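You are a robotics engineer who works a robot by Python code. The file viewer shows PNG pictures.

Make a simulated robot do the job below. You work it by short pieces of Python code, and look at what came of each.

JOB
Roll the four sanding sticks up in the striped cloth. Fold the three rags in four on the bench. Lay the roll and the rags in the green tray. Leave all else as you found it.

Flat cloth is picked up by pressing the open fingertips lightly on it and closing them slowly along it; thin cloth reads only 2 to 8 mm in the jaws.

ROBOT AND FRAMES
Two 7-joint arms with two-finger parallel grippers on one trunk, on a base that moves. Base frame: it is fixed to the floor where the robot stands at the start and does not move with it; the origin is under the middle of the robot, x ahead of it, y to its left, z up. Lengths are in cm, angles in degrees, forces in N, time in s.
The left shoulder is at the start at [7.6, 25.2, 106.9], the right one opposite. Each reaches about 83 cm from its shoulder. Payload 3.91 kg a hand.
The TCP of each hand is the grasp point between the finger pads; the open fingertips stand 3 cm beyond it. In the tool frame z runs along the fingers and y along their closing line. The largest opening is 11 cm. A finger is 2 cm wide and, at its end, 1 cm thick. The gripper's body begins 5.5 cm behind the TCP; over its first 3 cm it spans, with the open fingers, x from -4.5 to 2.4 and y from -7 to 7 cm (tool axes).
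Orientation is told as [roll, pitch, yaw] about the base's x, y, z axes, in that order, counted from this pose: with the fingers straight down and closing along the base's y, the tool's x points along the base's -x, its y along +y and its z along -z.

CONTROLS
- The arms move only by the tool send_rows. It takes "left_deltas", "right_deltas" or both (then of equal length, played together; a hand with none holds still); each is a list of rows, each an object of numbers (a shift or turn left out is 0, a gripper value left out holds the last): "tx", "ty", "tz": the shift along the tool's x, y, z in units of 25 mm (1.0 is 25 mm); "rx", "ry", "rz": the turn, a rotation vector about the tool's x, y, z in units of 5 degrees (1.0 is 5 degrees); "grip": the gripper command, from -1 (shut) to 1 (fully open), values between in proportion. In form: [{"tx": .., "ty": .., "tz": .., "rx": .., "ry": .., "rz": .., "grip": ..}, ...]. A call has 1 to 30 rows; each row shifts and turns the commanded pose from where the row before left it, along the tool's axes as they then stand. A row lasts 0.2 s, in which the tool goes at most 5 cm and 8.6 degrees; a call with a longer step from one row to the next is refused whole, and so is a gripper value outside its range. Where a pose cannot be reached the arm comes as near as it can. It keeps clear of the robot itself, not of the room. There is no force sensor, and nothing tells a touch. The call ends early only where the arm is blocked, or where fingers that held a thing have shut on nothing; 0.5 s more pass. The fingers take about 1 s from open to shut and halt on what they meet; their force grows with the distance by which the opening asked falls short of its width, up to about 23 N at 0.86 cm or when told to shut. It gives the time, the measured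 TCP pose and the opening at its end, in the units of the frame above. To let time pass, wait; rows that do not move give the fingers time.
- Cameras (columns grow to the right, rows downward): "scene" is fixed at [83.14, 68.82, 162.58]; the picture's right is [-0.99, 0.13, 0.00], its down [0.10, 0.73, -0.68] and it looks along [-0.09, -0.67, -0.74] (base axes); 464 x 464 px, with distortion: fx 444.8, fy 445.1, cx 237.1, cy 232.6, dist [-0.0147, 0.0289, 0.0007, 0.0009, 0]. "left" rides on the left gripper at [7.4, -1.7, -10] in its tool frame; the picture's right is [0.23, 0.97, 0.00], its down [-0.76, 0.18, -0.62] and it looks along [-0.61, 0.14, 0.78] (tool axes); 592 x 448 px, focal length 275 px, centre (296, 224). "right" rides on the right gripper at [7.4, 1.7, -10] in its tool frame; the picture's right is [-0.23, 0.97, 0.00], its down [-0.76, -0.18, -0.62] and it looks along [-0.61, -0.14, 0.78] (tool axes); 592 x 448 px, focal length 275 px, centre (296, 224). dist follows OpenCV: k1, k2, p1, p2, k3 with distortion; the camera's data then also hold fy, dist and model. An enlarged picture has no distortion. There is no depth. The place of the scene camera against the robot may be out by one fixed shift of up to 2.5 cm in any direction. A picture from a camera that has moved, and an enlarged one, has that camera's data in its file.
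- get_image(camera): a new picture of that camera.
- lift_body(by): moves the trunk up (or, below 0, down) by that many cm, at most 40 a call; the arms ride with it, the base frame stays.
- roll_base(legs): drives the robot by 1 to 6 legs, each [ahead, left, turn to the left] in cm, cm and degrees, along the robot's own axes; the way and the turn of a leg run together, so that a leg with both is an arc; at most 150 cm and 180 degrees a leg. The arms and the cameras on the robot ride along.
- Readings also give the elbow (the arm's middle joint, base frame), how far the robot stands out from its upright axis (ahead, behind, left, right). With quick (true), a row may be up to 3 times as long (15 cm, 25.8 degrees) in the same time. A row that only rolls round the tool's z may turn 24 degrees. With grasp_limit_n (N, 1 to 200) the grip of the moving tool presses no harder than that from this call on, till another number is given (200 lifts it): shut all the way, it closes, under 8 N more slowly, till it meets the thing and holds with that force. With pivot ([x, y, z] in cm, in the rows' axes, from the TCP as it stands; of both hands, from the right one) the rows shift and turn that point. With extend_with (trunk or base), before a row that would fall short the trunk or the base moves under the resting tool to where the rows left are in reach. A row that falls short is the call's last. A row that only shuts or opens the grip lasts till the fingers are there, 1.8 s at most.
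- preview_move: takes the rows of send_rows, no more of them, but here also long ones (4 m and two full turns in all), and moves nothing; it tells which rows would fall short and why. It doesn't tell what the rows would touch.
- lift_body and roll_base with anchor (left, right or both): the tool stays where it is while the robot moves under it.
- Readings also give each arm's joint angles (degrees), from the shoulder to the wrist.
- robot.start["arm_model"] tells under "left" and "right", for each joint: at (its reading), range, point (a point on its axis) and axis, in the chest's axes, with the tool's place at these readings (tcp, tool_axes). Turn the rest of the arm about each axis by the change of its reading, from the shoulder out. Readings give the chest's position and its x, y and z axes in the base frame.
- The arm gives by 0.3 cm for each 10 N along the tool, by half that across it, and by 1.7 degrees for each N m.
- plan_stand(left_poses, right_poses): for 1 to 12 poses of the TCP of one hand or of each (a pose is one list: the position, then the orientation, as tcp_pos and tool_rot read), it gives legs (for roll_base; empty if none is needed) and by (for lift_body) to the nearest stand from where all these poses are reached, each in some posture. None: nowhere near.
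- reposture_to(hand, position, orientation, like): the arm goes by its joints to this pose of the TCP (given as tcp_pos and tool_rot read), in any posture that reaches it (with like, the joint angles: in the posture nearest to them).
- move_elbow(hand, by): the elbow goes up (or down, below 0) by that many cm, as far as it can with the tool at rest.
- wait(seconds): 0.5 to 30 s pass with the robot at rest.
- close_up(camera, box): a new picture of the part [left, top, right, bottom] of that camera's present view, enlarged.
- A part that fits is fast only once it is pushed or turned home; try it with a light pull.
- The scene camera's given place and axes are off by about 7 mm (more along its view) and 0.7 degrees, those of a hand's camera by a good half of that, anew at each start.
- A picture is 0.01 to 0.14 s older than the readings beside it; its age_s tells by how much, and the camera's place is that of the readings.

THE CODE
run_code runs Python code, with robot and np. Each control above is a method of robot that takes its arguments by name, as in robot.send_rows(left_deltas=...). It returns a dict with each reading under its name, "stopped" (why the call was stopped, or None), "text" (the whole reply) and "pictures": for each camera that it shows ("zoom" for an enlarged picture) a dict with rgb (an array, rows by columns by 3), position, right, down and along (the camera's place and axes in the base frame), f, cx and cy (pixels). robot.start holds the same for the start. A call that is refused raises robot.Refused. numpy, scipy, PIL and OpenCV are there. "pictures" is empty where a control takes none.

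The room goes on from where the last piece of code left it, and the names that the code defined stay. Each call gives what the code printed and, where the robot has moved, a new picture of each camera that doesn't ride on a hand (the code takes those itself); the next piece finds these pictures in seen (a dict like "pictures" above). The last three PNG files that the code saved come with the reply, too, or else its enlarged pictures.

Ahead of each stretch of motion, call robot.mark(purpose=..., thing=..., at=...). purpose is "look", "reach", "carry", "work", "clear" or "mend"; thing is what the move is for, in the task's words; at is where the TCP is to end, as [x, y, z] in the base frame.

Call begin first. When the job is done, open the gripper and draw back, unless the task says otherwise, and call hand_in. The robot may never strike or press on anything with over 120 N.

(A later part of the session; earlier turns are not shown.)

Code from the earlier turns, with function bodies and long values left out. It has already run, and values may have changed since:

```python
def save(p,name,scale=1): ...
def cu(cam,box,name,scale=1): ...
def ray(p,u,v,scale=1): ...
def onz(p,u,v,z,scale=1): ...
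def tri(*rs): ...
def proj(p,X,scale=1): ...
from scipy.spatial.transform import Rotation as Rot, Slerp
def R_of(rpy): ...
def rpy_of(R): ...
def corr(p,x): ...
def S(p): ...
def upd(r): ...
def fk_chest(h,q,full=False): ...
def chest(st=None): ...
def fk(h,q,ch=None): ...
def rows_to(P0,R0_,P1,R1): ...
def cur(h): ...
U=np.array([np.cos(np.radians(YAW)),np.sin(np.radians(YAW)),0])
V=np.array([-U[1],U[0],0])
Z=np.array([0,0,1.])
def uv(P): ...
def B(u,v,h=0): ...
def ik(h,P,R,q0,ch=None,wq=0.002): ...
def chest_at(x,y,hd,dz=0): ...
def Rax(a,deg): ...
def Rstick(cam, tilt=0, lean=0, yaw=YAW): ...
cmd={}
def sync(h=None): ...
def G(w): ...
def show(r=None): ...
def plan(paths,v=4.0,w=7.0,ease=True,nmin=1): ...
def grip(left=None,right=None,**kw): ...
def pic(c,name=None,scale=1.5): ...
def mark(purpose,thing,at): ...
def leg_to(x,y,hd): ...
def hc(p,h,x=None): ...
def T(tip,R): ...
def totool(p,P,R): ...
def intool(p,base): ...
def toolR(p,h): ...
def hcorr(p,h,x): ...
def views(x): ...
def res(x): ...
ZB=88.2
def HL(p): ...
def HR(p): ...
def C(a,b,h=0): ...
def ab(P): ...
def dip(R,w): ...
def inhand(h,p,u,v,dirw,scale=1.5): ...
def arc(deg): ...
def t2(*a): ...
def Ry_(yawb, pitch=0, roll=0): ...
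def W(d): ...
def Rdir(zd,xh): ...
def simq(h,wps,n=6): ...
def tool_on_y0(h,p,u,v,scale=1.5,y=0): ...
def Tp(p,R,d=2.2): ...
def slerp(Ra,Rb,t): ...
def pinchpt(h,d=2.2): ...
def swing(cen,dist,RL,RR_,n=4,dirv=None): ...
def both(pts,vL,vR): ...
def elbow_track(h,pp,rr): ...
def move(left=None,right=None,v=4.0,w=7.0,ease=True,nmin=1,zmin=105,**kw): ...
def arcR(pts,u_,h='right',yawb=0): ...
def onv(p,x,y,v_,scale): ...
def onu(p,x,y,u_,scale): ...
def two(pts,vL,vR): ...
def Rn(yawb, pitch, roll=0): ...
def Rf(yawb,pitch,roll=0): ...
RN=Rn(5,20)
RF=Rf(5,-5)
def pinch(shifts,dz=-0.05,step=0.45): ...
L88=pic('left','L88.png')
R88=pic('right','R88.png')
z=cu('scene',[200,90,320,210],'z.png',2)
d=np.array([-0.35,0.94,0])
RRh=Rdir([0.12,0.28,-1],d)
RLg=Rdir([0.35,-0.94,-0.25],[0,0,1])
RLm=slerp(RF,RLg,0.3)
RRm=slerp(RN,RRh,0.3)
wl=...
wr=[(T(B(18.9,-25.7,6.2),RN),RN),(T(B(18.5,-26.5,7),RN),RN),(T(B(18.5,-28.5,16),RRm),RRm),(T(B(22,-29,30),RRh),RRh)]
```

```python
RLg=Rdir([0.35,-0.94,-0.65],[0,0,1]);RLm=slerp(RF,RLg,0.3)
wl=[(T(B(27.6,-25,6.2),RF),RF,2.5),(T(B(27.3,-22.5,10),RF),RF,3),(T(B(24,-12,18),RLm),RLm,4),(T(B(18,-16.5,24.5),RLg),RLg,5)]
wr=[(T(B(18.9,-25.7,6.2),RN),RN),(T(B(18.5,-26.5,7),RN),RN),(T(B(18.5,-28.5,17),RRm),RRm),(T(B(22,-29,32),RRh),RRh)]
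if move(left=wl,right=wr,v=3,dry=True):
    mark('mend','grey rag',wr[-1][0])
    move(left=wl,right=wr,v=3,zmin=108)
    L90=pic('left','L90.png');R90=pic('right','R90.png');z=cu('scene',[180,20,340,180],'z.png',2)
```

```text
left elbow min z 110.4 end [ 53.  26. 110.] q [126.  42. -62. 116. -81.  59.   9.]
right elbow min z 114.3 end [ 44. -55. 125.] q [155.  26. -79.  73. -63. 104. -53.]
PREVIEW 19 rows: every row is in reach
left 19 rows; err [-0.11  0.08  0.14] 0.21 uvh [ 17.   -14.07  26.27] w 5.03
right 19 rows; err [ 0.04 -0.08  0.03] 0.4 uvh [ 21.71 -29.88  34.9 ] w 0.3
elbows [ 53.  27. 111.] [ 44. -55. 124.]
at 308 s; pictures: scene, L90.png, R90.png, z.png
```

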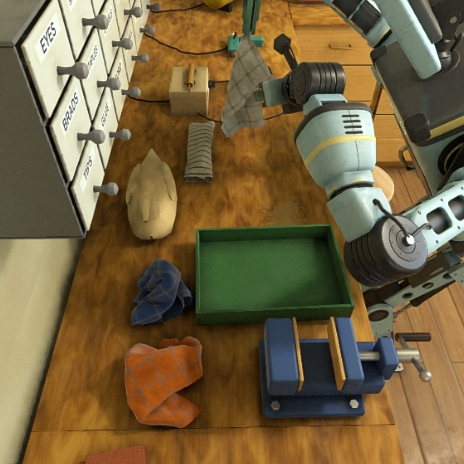

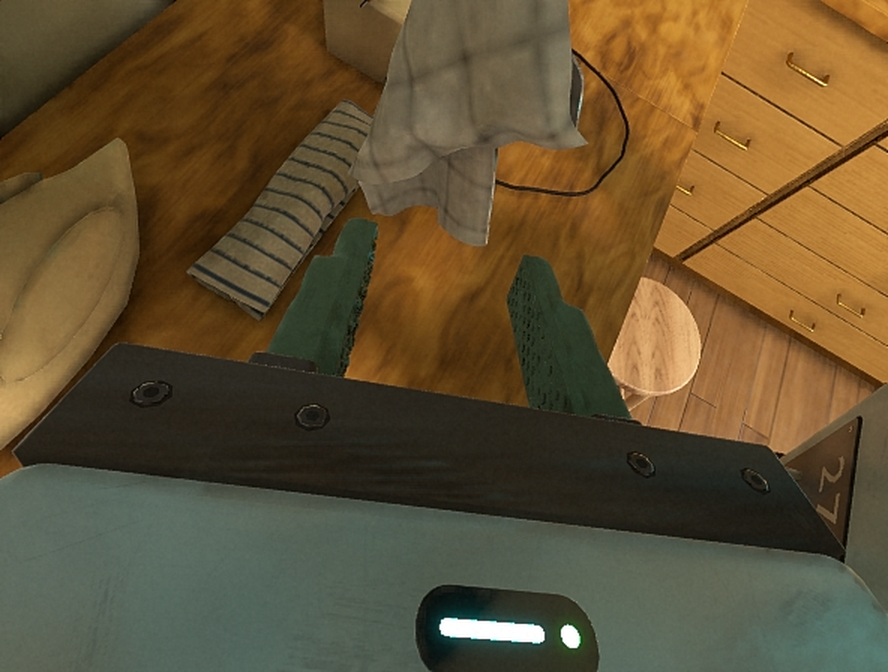

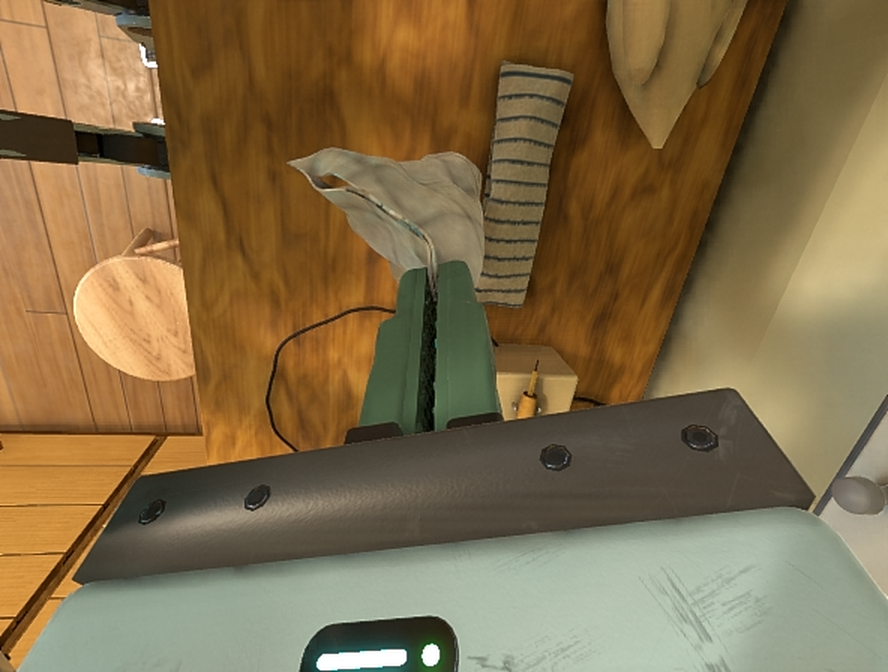

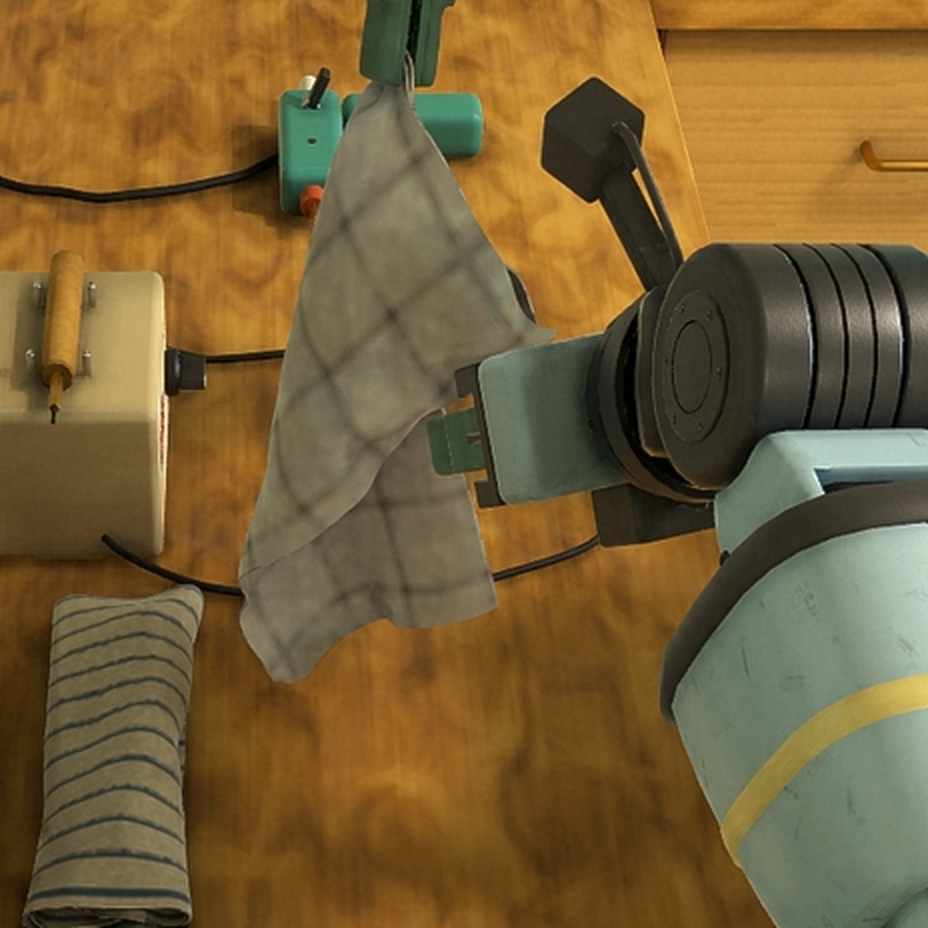

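```python
zR=cu('right',[180,80,340,200],'zR.png',1.5)
zL=cu('left',[220,0,440,170],'zL.png',1.5)
print('A',t2(ray(S(z),555,335,2),ray(HL(L90),587,143,1.5),ray(HR(R90),288,162,1.5)))
print('low1',t2(ray(S(z),495,607,2),ray(HL(L90),487,245,1.5)))
print('low2',t2(ray(S(z),280,681,2),ray(HL(L90),380,214,1.5)))
print('flute',t2(ray(S(z),240,583,2),ray(HL(L90),352,172,1.5)))
```

```text
A (array([ 15.36, -25.93,  23.32]), [0.33, 0.29, 0.13])
low1 (array([ 16.88, -29.23,   7.94]), [0.02, 0.02])
low2 (array([ 26.73, -28.83,   4.26]), [0.02, 0.02])
flute (array([ 28.43, -26.94,  10.76]), [0.06, 0.06])
at 309 s; pictures: zR.png, zL.png
```

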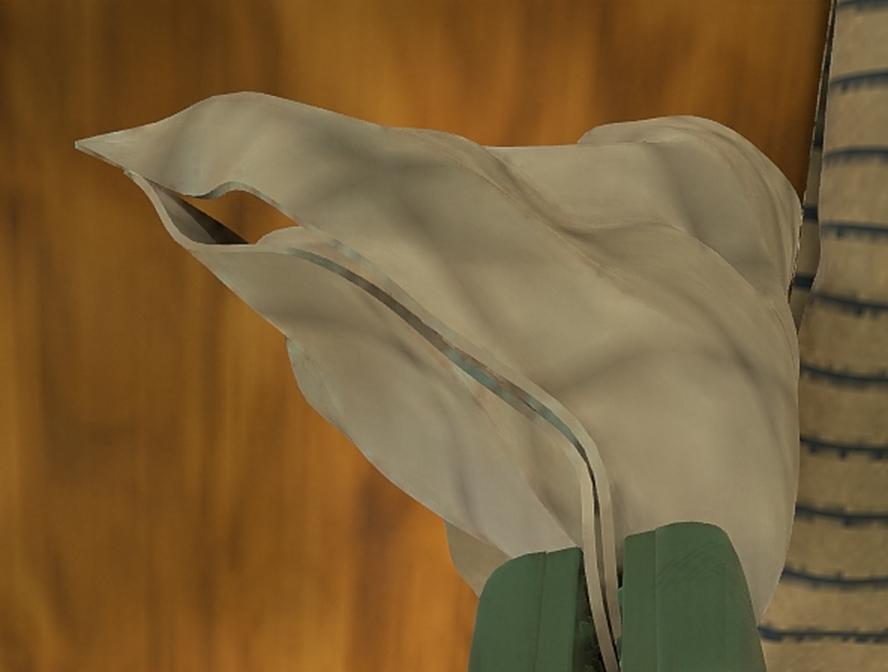

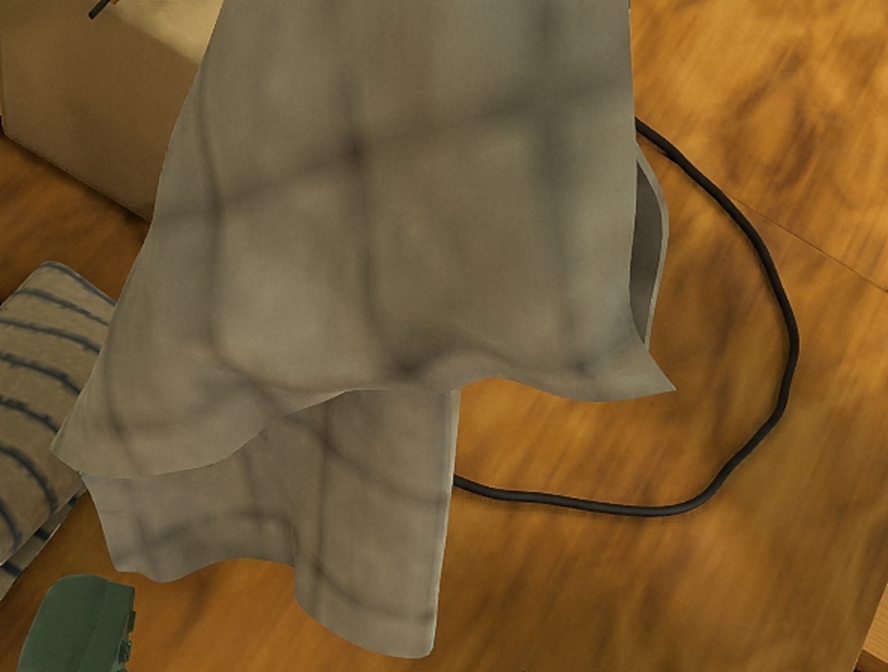

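```python
A0=B(15.36,-25.93,23.32);P0=cmd['right'][0]+3*cmd['right'][1][:,2]
Q=Rax(Z,-45);P1=B(24,-31,35);RRh2=Q@cmd['right'][1]
A1=P1+Q@(A0-P0);etop=Q@(P0-A0);etop/=np.linalg.norm(etop)
n=Q@W([0.26,0.95,0.12]);n-=etop*(n@etop);n/=np.linalg.norm(n);eside=np.cross(etop,n);eside*=np.sign(-eside[2])
th=np.radians(14);zg=eside*np.cos(th)+etop*np.sin(th);xg=-eside*np.sin(th)+etop*np.cos(th)
RLg2=np.c_[xg,np.cross(zg,xg),zg]
tipg=A1+2.9*eside+1.9*etop
print(uv(A1),uv(tipg),[round(zg@k,2) for k in(U,V,Z)])
wl=[(T(tipg-8.5*zg,RLg2),RLg2,5)];wr=[(T(P1,RRh2),RRh2)]
simq('left',wl);simq('right',wr)
print(move(left=wl,right=wr,v=2,w=5,dry=True))
```

```text
[ 21.48 -24.13  26.32] [ 23.2  -27.12  25.94] [np.float64(0.49), np.float64(-0.76), np.float64(-0.43)]
left [134.  35. -65. 117. -99.  57.  27.] 0.0 elb [ 5. 24. 26.] wr [ 8. -4. 39.]
right [163.  23. -87.  69. -68. 105. -14.] 0.0 elb [  1. -54.  40.] wr [ 18. -33.  56.]
left elbow min z 111.1 end [ 54.  23. 114.] q [134.  35. -65. 117. -99.  57.  27.]
right elbow min z 124.8 end [ 42. -54. 128.] q [163.  23. -87.  69. -68. 105. -14.]
PREVIEW 12 rows: every row is in reach
True
at 309 s; pictures: scene
```

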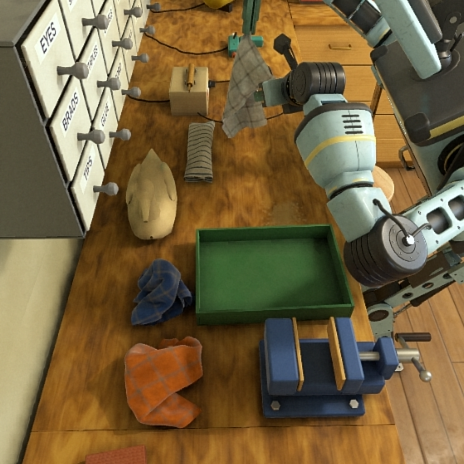

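```python
mark('reach','grey rag',wl[-1][0])
move(left=wl,right=wr,v=2,w=5,zmin=108)
robot.wait(seconds=0.6)
L91=pic('left','L91.png');R91=pic('right','R91.png');z=cu('scene',[180,10,320,150],'z.png',2)
print(proj(HL(L91),A1,1.5),proj(HR(R91),A1,1.5),proj(S(z),A1,2))
```

```text
left 12 rows; err [-0.05  0.16  0.08] 0.18 uvh [ 17.5  -18.22  30.94] w 5.03
right 12 rows; err [ 0.11 -0.05  0.06] 0.3 uvh [ 23.3  -31.36  37.93] w 0.3
elbows [ 54.  23. 114.] [ 42. -54. 128.]
[440.94 226.19] [287.99 166.55] [473.08 386.42]
at 313 s; pictures: scene, L91.png, R91.png, z.png
```

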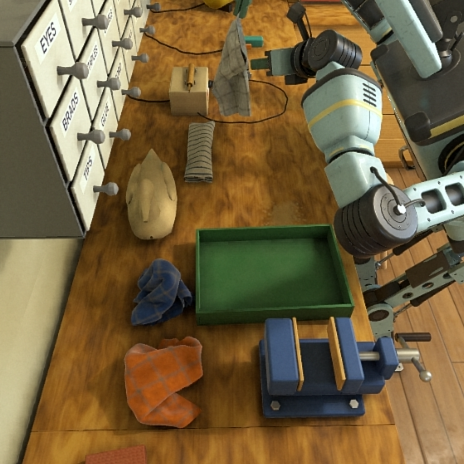

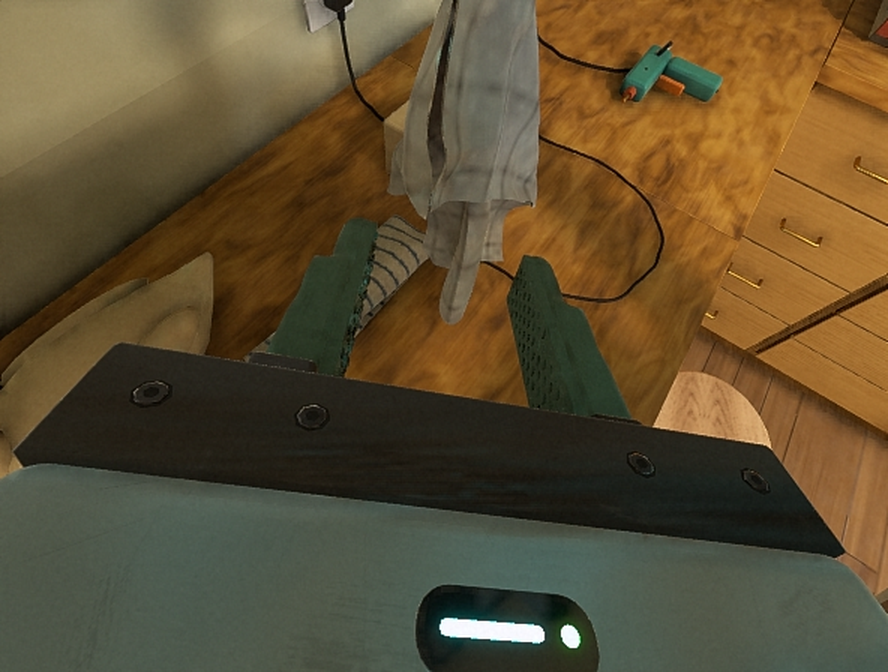

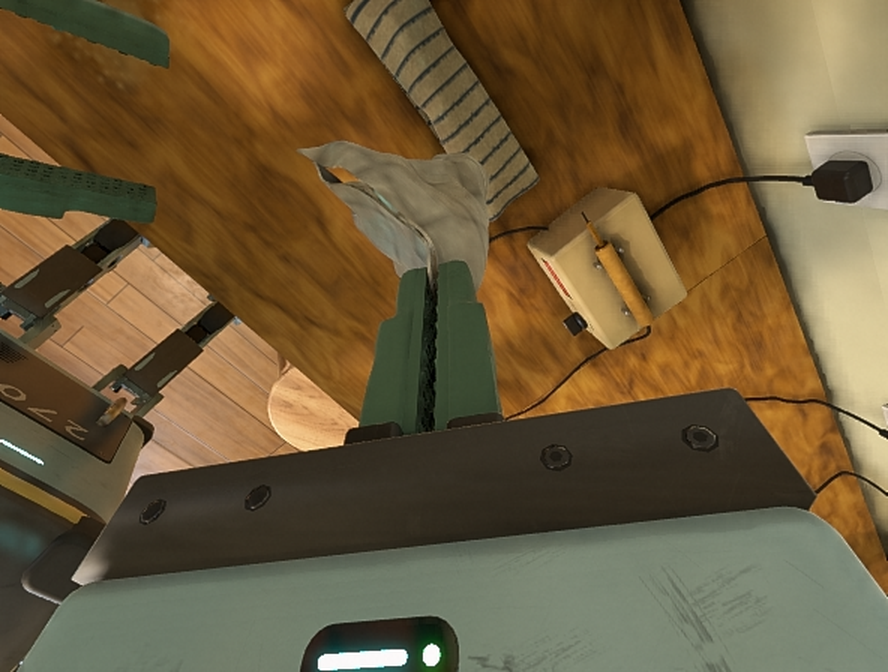

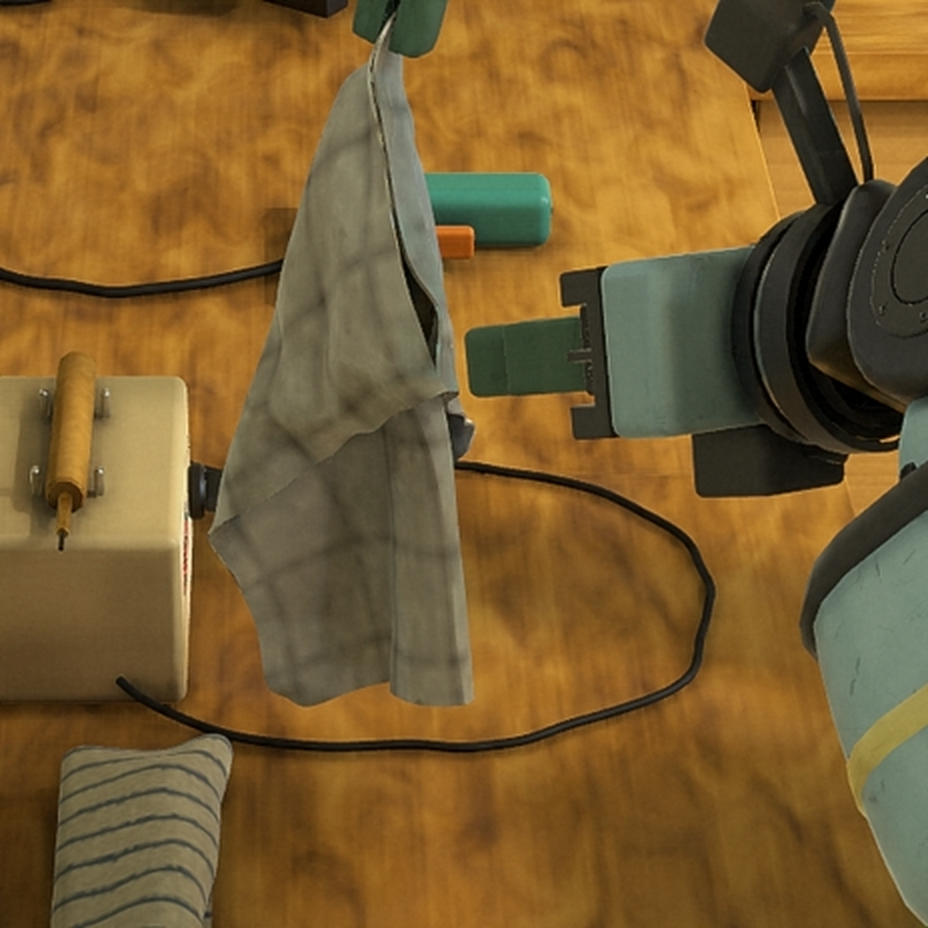

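```python
zL=cu('left',[230,60,390,220],'zL.png',1.5)
zR=cu('right',[170,70,330,190],'zR.png',1.5)
print('A',t2(ray(S(z),455,396,2),ray(HL(L91),425,218,1.5),ray(HR(R91),298,151,1.5)))
print(t2(ray(S(z),455,396,2),ray(HR(R91),298,151,1.5)))
print('mid low',t2(ray(S(z),470,700,2),ray(HL(L91),452,322,1.5)))
```

```text
A (array([ 22.26, -23.95,  26.22]), [0.21, 0.18, 0.1])
(array([ 22.21, -23.9 ,  26.09]), [0.12, 0.12])
mid low (array([ 21.12, -27.07,  12.19]), [0.18, 0.18])
at 313 s; pictures: zL.png, zR.png
```

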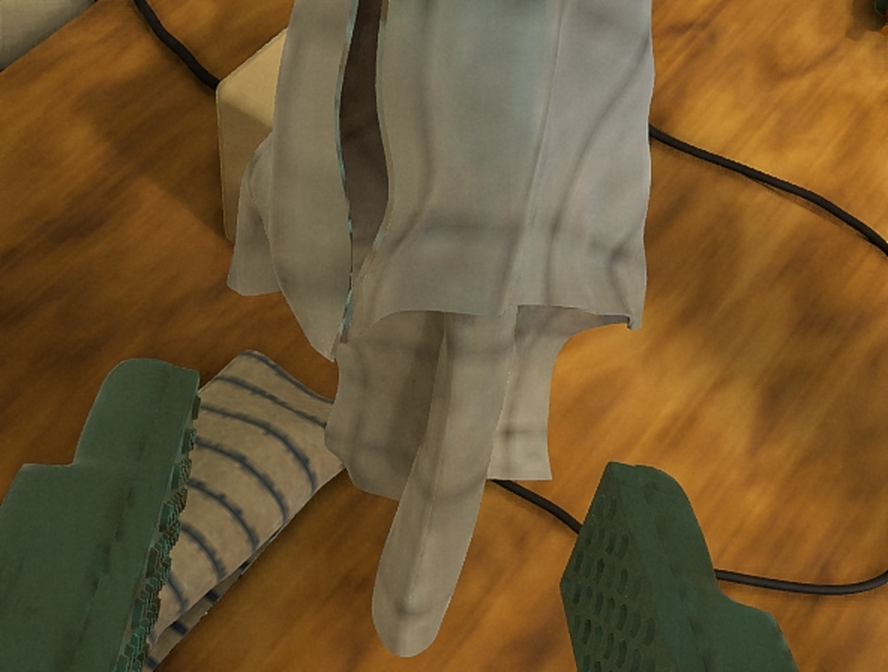

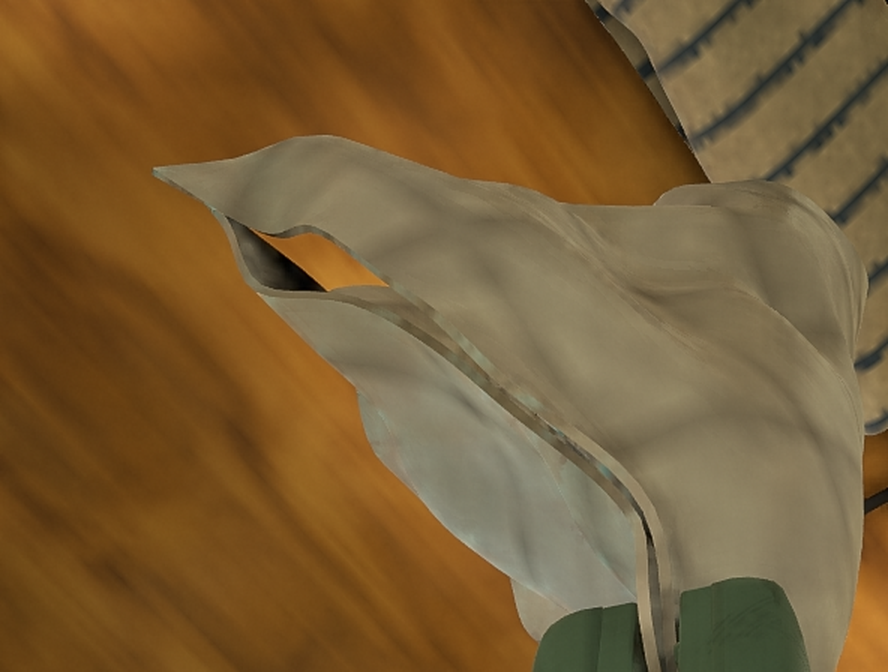

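```python
A2=B(22.24,-23.92,26.15)
tipg=A2+2.7*eside+1.9*etop
print(uv(tipg))
mark('reach','grey rag',T(tipg,RLg2))
move(left=[(T(tipg-4*zg,RLg2),RLg2,5),(T(tipg,RLg2),RLg2,4.4)],v=2,zmin=108)
L92=pic('left','L92.png')
grip(left=0)
L93=pic('left','L93.png');R93=pic('right','R93.png')
```

```text
[ 23.88 -26.78  25.9 ]
left 7 rows; err [-0.06  0.09  0.11] 0.47 uvh [ 22.33 -24.41  27.29] w 4.4
elbows [ 57.  17. 113.] [ 42. -53. 128.]
grip 0.3 0.3 None
at 316 s; pictures: scene, L92.png, L93.png, R93.png
```

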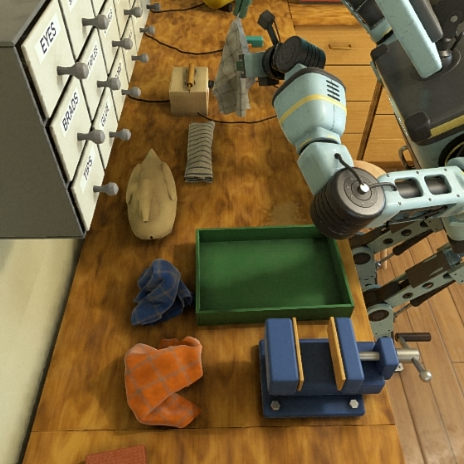

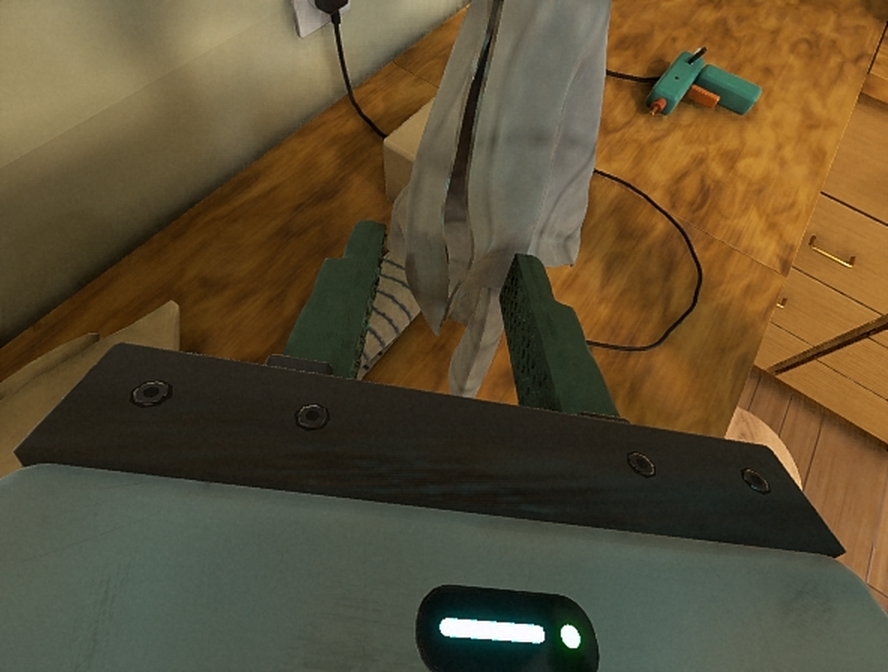

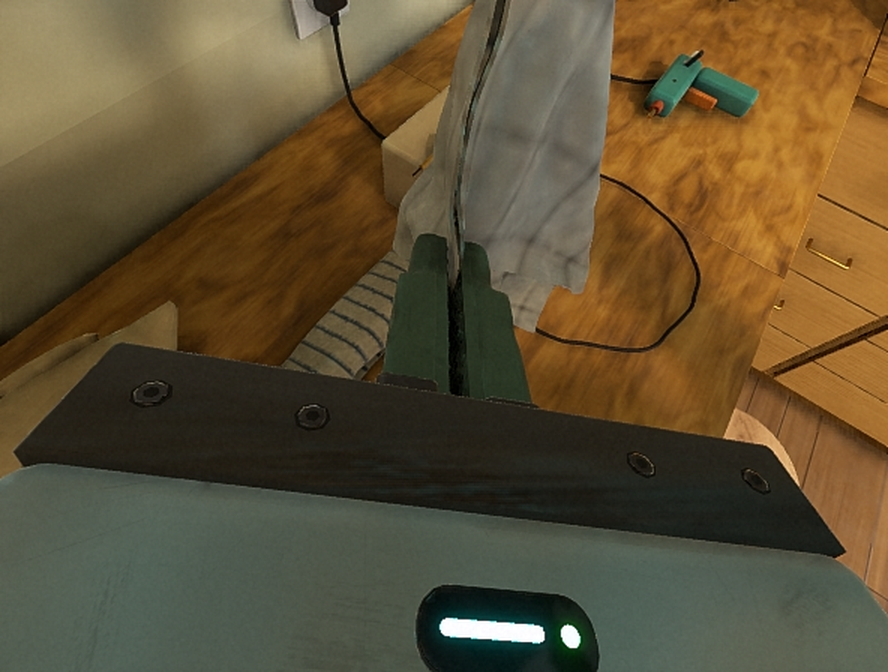

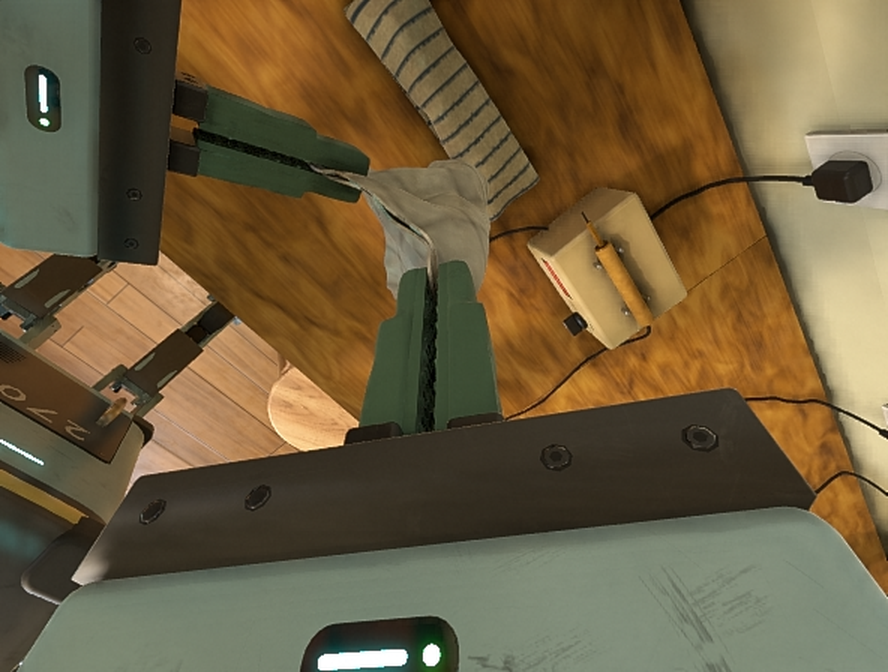

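```python
RLs=Rstick(-1,8,-28);RRs=Rstick(1,0,72)
print(np.linalg.norm(pinchpt('left',3)-pinchpt('right',3)),np.linalg.norm(pinchpt('left')-pinchpt('right')))
def swing3(cen,dist,RL,RR_,n=4,dirv=None,sag=0.5):
    pl,pr=pinchpt('left',3),pinchpt('right',3);c0=(pl+pr)/2;d0=(pl-pr);L0_=np.linalg.norm(d0);d0/=L0_;d1=V if dirv is None else dirv
    ang=np.arccos(d0@d1);wl=[];wr=[]
    for t in np.linspace(0,1,n+1)[1:]:
        d=(np.sin((1-t)*ang)*d0+np.sin(t*ang)*d1)/np.sin(ang);c=c0+(cen-c0)*t;L=L0_+(dist-L0_)*t-sag*np.sin(np.pi*t)
        Rl=slerp(cmd['left'][1],RL,t);Rr=slerp(cmd['right'][1],RR_,t)
        wl.append((T(c+d*L/2,Rl),Rl));wr.append((T(c-d*L/2,Rr),Rr))
    return wl,wr
wl,wr=swing3(B(16,-13,29),9.6,RLs,RRs)
simq('left',wl);simq('right',wr)
print(move(left=wl,right=wr,v=2.5,w=6,dry=True))
```

```text
10.033606641546672 10.723076623214437
left [133.  31. -68. 107. -91.  60.  10.] 0.0 elb [ 6. 21. 26.] wr [13. -6. 39.]
left [135.  34. -65. 104. -78.  71.  -3.] 0.0 elb [ 5. 23. 27.] wr [13. -2. 42.]
left [138.  36. -64. 101. -69.  83. -12.] 0.0 elb [ 4. 24. 28.] wr [13.  0. 45.]
left [141.  37. -63.  97. -63.  96. -20.] 0.0 elb [ 3. 25. 30.] wr [13.  2. 48.]
right [157.  31. -81.  81. -62.  92. -11.] 0.0 elb [  2. -58.  37.] wr [ 17. -37.  53.]
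right [149.  37. -75.  92. -58.  78. -11.] 0.0 elb [  2. -62.  33.] wr [ 16. -39.  49.]
right [139.  42. -70. 101. -55.  62. -15.] 0.0 elb [  3. -64.  28.] wr [ 16. -40.  43.]
right [126.  42. -65. 108. -52.  47. -24.] 0.0 elb [  4. -64.  22.] wr [ 16. -39.  36.]
left elbow min z 113.2 end [ 53.  24. 118.] q [141.  37. -62.  97. -64.  96. -19.]
right elbow min z 110.4 end [ 44. -64. 110.] q [126.  42. -65. 108. -52.  47. -24.]
PREVIEW 14 rows: every row is in reach
True
at 316 s; pictures: scene
```

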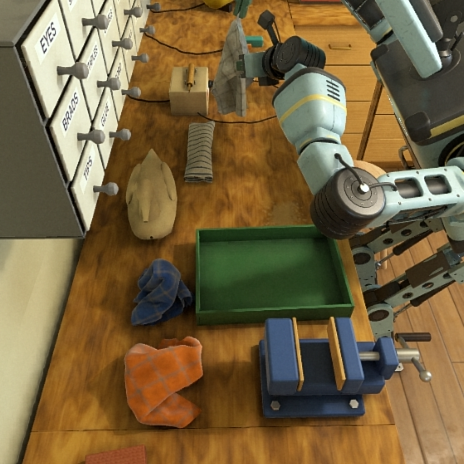

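```python
dv=V-0.13*Z;dv/=np.linalg.norm(dv)
wl,wr=swing3(B(14,-9,28.5),9.9,RLs,RRs,dirv=dv)
mark('work','grey rag',wl[-1][0])
move(left=wl,right=wr,v=2.5,w=6,zmin=106)
robot.wait(seconds=0.6)
L94=pic('left','L94.png');R94=pic('right','R94.png');z=cu('scene',[200,40,350,190],'z.png',2)
```

```text
left 14 rows; err [-0.05  0.14  0.04] 0.26 uvh [13.56 -2.55 30.52] w 0.3
right 14 rows; err [0.04 0.06 0.11] 0.37 uvh [ 14.03 -16.7   30.18] w 0.3
elbows [ 51.  28. 116.] [ 46. -61. 110.]
at 321 s; pictures: scene, L94.png, R94.png, z.png
```

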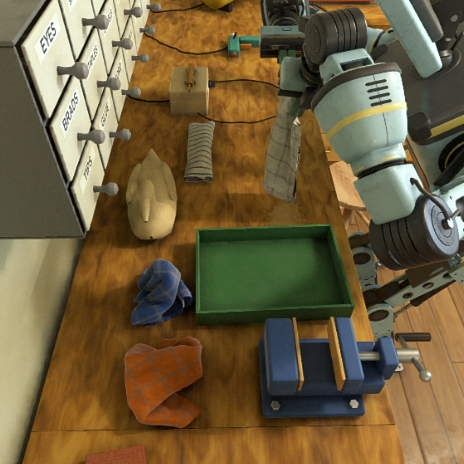

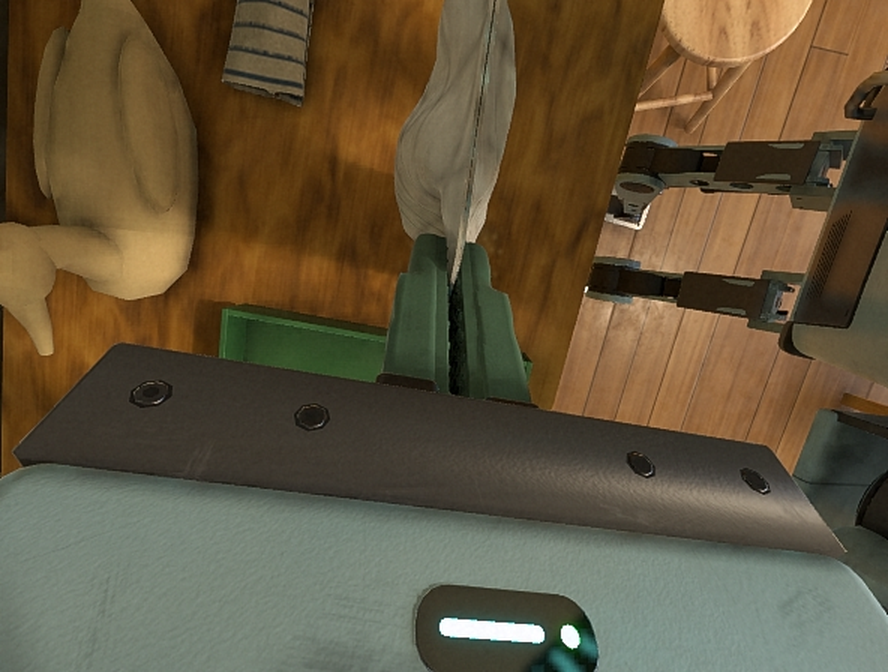

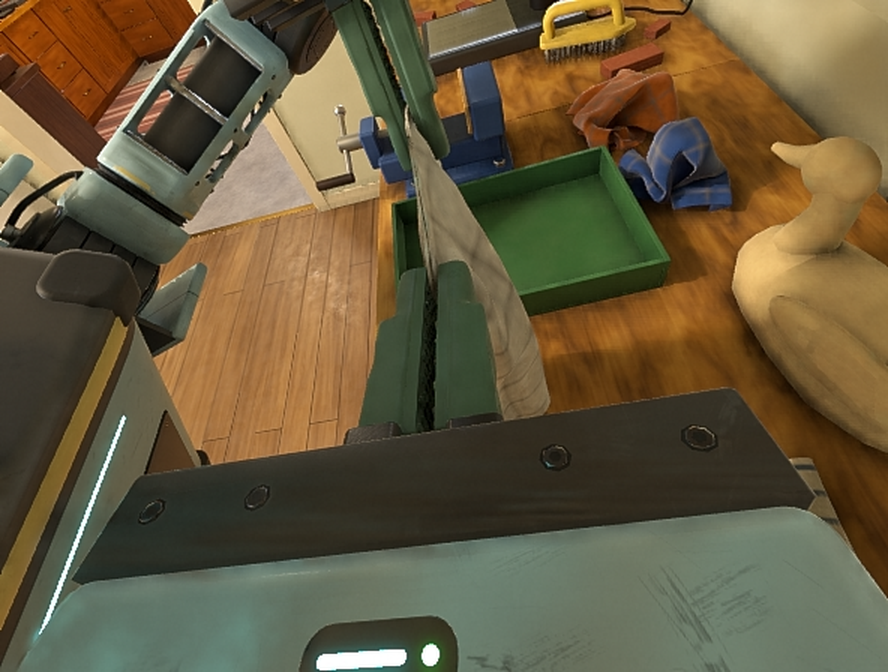

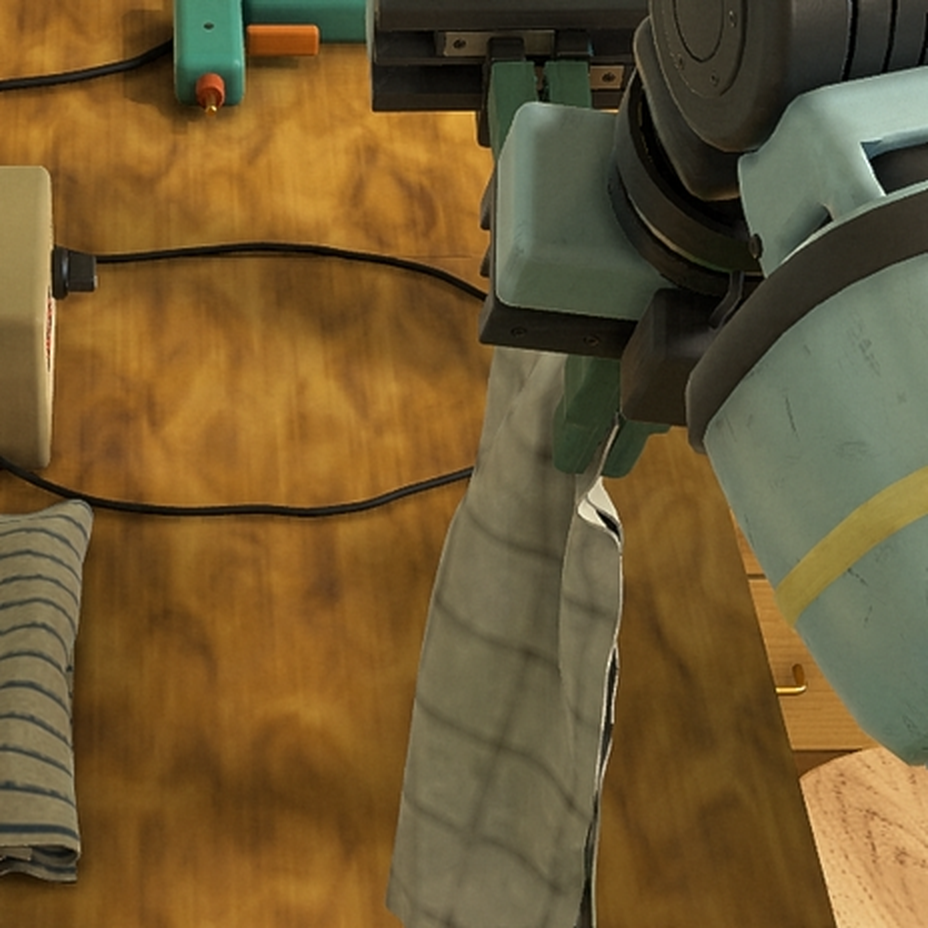

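```python
z=cu('scene',[240,130,320,210],'z.png',2)
zL=cu('left',[230,0,380,170],'zL.png',1.5)
```

```text
at 321 s; pictures: z.png, zL.png
```

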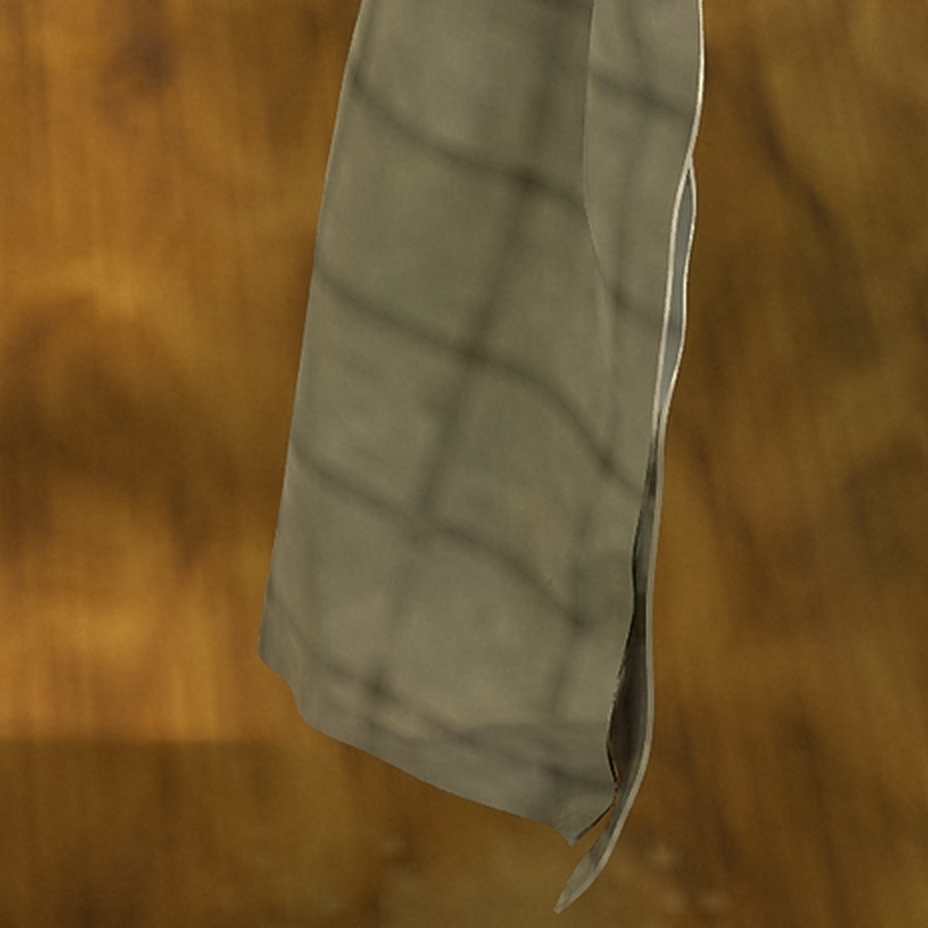

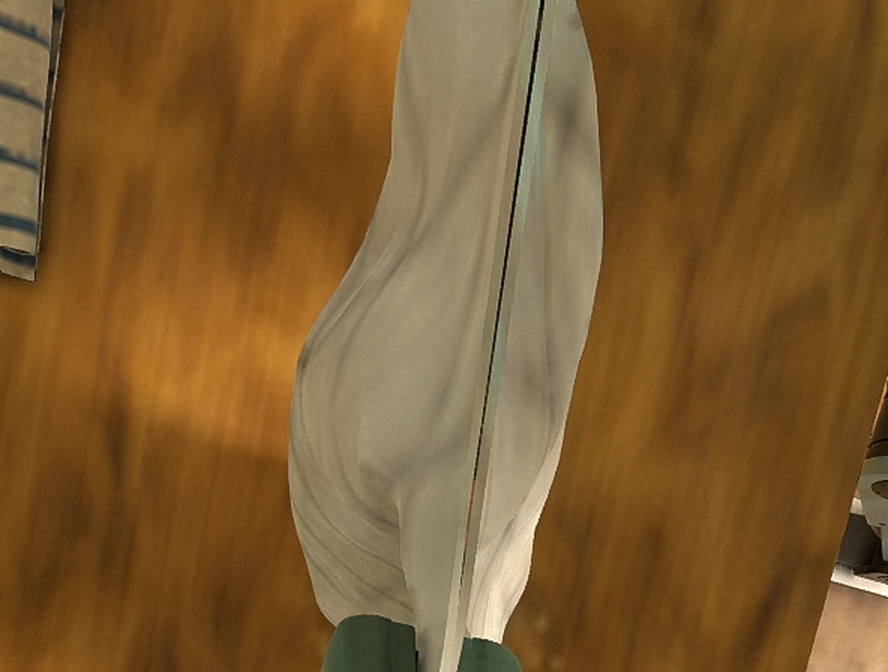

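```python
for h in (2.5,3.5,4.5):
    print(h,[uv(onz(S(z),*px,ZB+h,2)).round(1).tolist()[:2] for px in [(558,910),(572,843),(430,783),(305,722),(260,653)]])
for px in [(395,165),(400,200),(436,60),(516,80),(500,165)]:
    print(px,[uv(onz(HL(L94),*px,ZB+h,1.5)).round(1).tolist() for h in (3,10,18)])
for px in [(549,400),(525,320)]:
    print(px,[uv(onz(HR(R94),*px,ZB+h,1.5)).round(1).tolist() for h in (3,10,18)])
```

```text
2.5 [[13.0, -3.2], [12.6, -5.1], [15.3, -7.0], [17.7, -8.9], [18.5, -11.0]]
3.5 [[13.2, -2.2], [12.8, -4.1], [15.5, -5.9], [17.9, -7.8], [18.7, -9.9]]
4.5 [[13.4, -1.2], [13.0, -3.1], [15.6, -4.8], [18.0, -6.7], [18.8, -8.8]]
(395, 165) [[20.7, -11.6, 3.0], [19.5, -10.3, 10.0], [18.0, -8.7, 18.0]]
(400, 200) [[19.7, -8.7, 3.0], [18.6, -7.9, 10.0], [17.4, -6.9, 18.0]]
(436, 60) [[18.8, -20.9, 3.0], [17.9, -17.9, 10.0], [16.8, -14.5, 18.0]]
(516, 80) [[11.6, -20.7, 3.0], [11.9, -17.7, 10.0], [12.3, -14.3, 18.0]]
(500, 165) [[11.4, -13.5, 3.0], [11.8, -11.8, 10.0], [12.2, -9.9, 18.0]]
(549, 400) [[18.9, -7.4, 3.0], [18.4, -10.5, 10.0], [17.9, -14.0, 18.0]]
(525, 320) [[18.3, 2.3, 3.0], [17.9, -2.6, 10.0], [17.5, -8.1, 18.0]]
at 321 s; pictures: none, as the robot has not moved
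```

```python
def pair(pts,dist=9.9,dh=1.3):
    l=[];r=[]
    for (u_,v_,h_),RL,RR_ in pts:
        l.append((T(B(u_,v_+dist/2,h_-dh/2),RL),RL));r.append((T(B(u_,v_-dist/2,h_+dh/2),RR_),RR_))
    return dict(left=l,right=r)
RRs2=Rstick(1,0,60);RLs2=Rstick(-1,5,-28)
pts=[((8.5,-10,26.5),RLs,RRs),((9.5,-10,23.8),RLs,RRs),((15,-9.2,21),RLs,RRs),((22,-8.3,17),RLs,RRs2),((27.3,-7.6,13.6),RLs2,RRs2),((30.5,-7.3,11.8),RLs2,RRs2)]
a=pair(pts,9.8)
if move(**a,v=2.0,dry=True):
    mark('work','grey rag',a['left'][-1][0])
    move(**a,v=2.0,zmin=100)
    L95=pic('left','L95.png');R95=pic('right','R95.png');z=cu('scene',[200,110,320,230],'z.png',2)
```

```text
left elbow min z 108.7 end [ 55.  24. 109.] q [123.  37. -71.  80. -75.  87. -47.]
right elbow min z 104.3 end [ 50. -53. 104.] q [115.  21. -70.  74. -62.  58. -45.]
PREVIEW 19 rows: every row is in reach
left 19 rows; err [-0.07  0.1  -0.03] 0.42 uvh [30.18 -0.9  13.76] w 0.3
right 19 rows; err [-0.03  0.11 -0.06] 0.35 uvh [ 30.46 -14.7   13.89] w 0.3
elbows [ 55.  24. 109.] [ 50. -53. 104.]
at 326 s; pictures: scene, L95.png, R95.png, z.png
```

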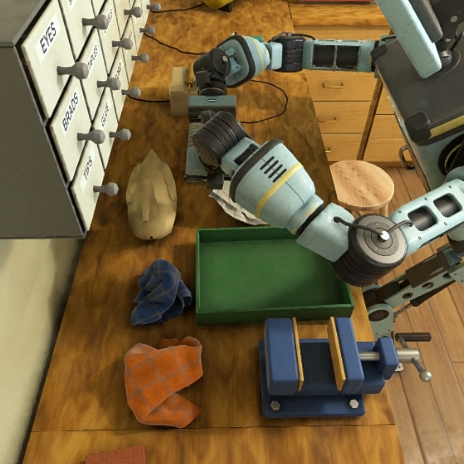

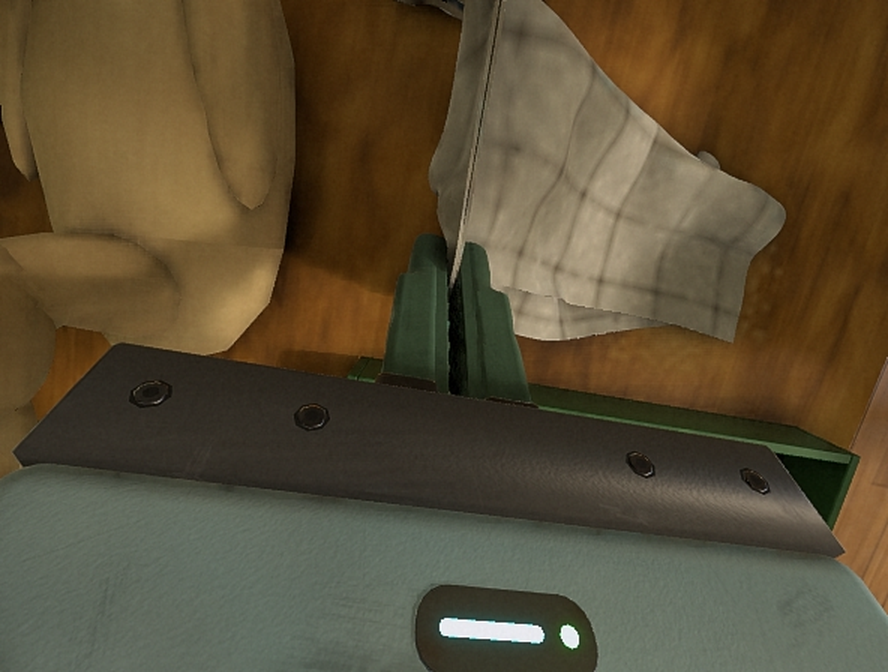

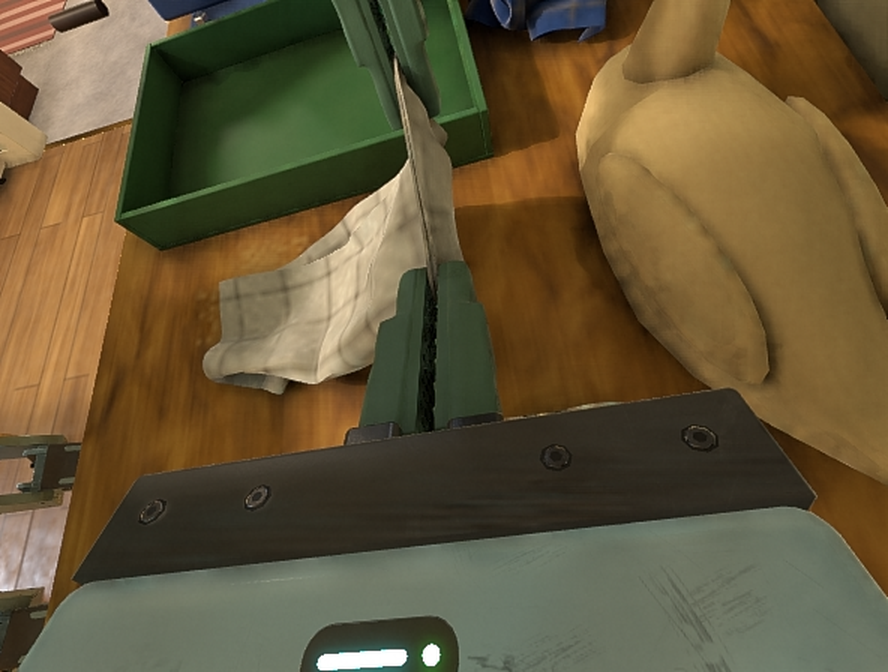

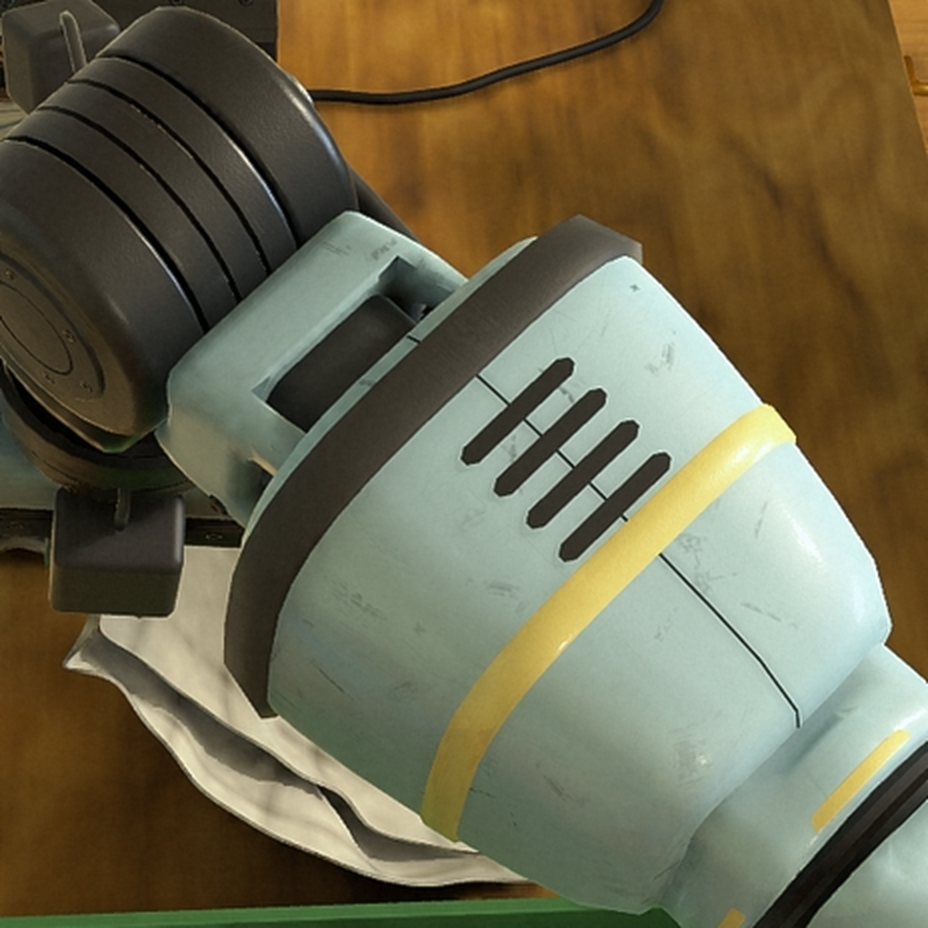

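```python
zL=cu('left',[330,40,560,250],'zL.png',1.5)
zR=cu('right',[110,100,310,290],'zR.png',1.5)
print('D',t2(ray(HL(L95),735,342,1.5),ray(HR(R95),219,281,1.5)))
print('tube',t2(ray(HL(L95),785,212,1.5),ray(HR(R95),204,368,1.5)))
print('bot',t2(ray(HL(L95),706,153,1.5),ray(HR(R95),281,393,1.5)))
```

```text
D (array([11.29, -1.22,  0.95]), [0.12, 0.12])
tube (array([11.93, -8.96,  2.21]), [0.08, 0.08])
bot (array([ 16.99, -11.33,   1.2 ]), [0.13, 0.13])
at 326 s; pictures: zL.png, zR.png
```

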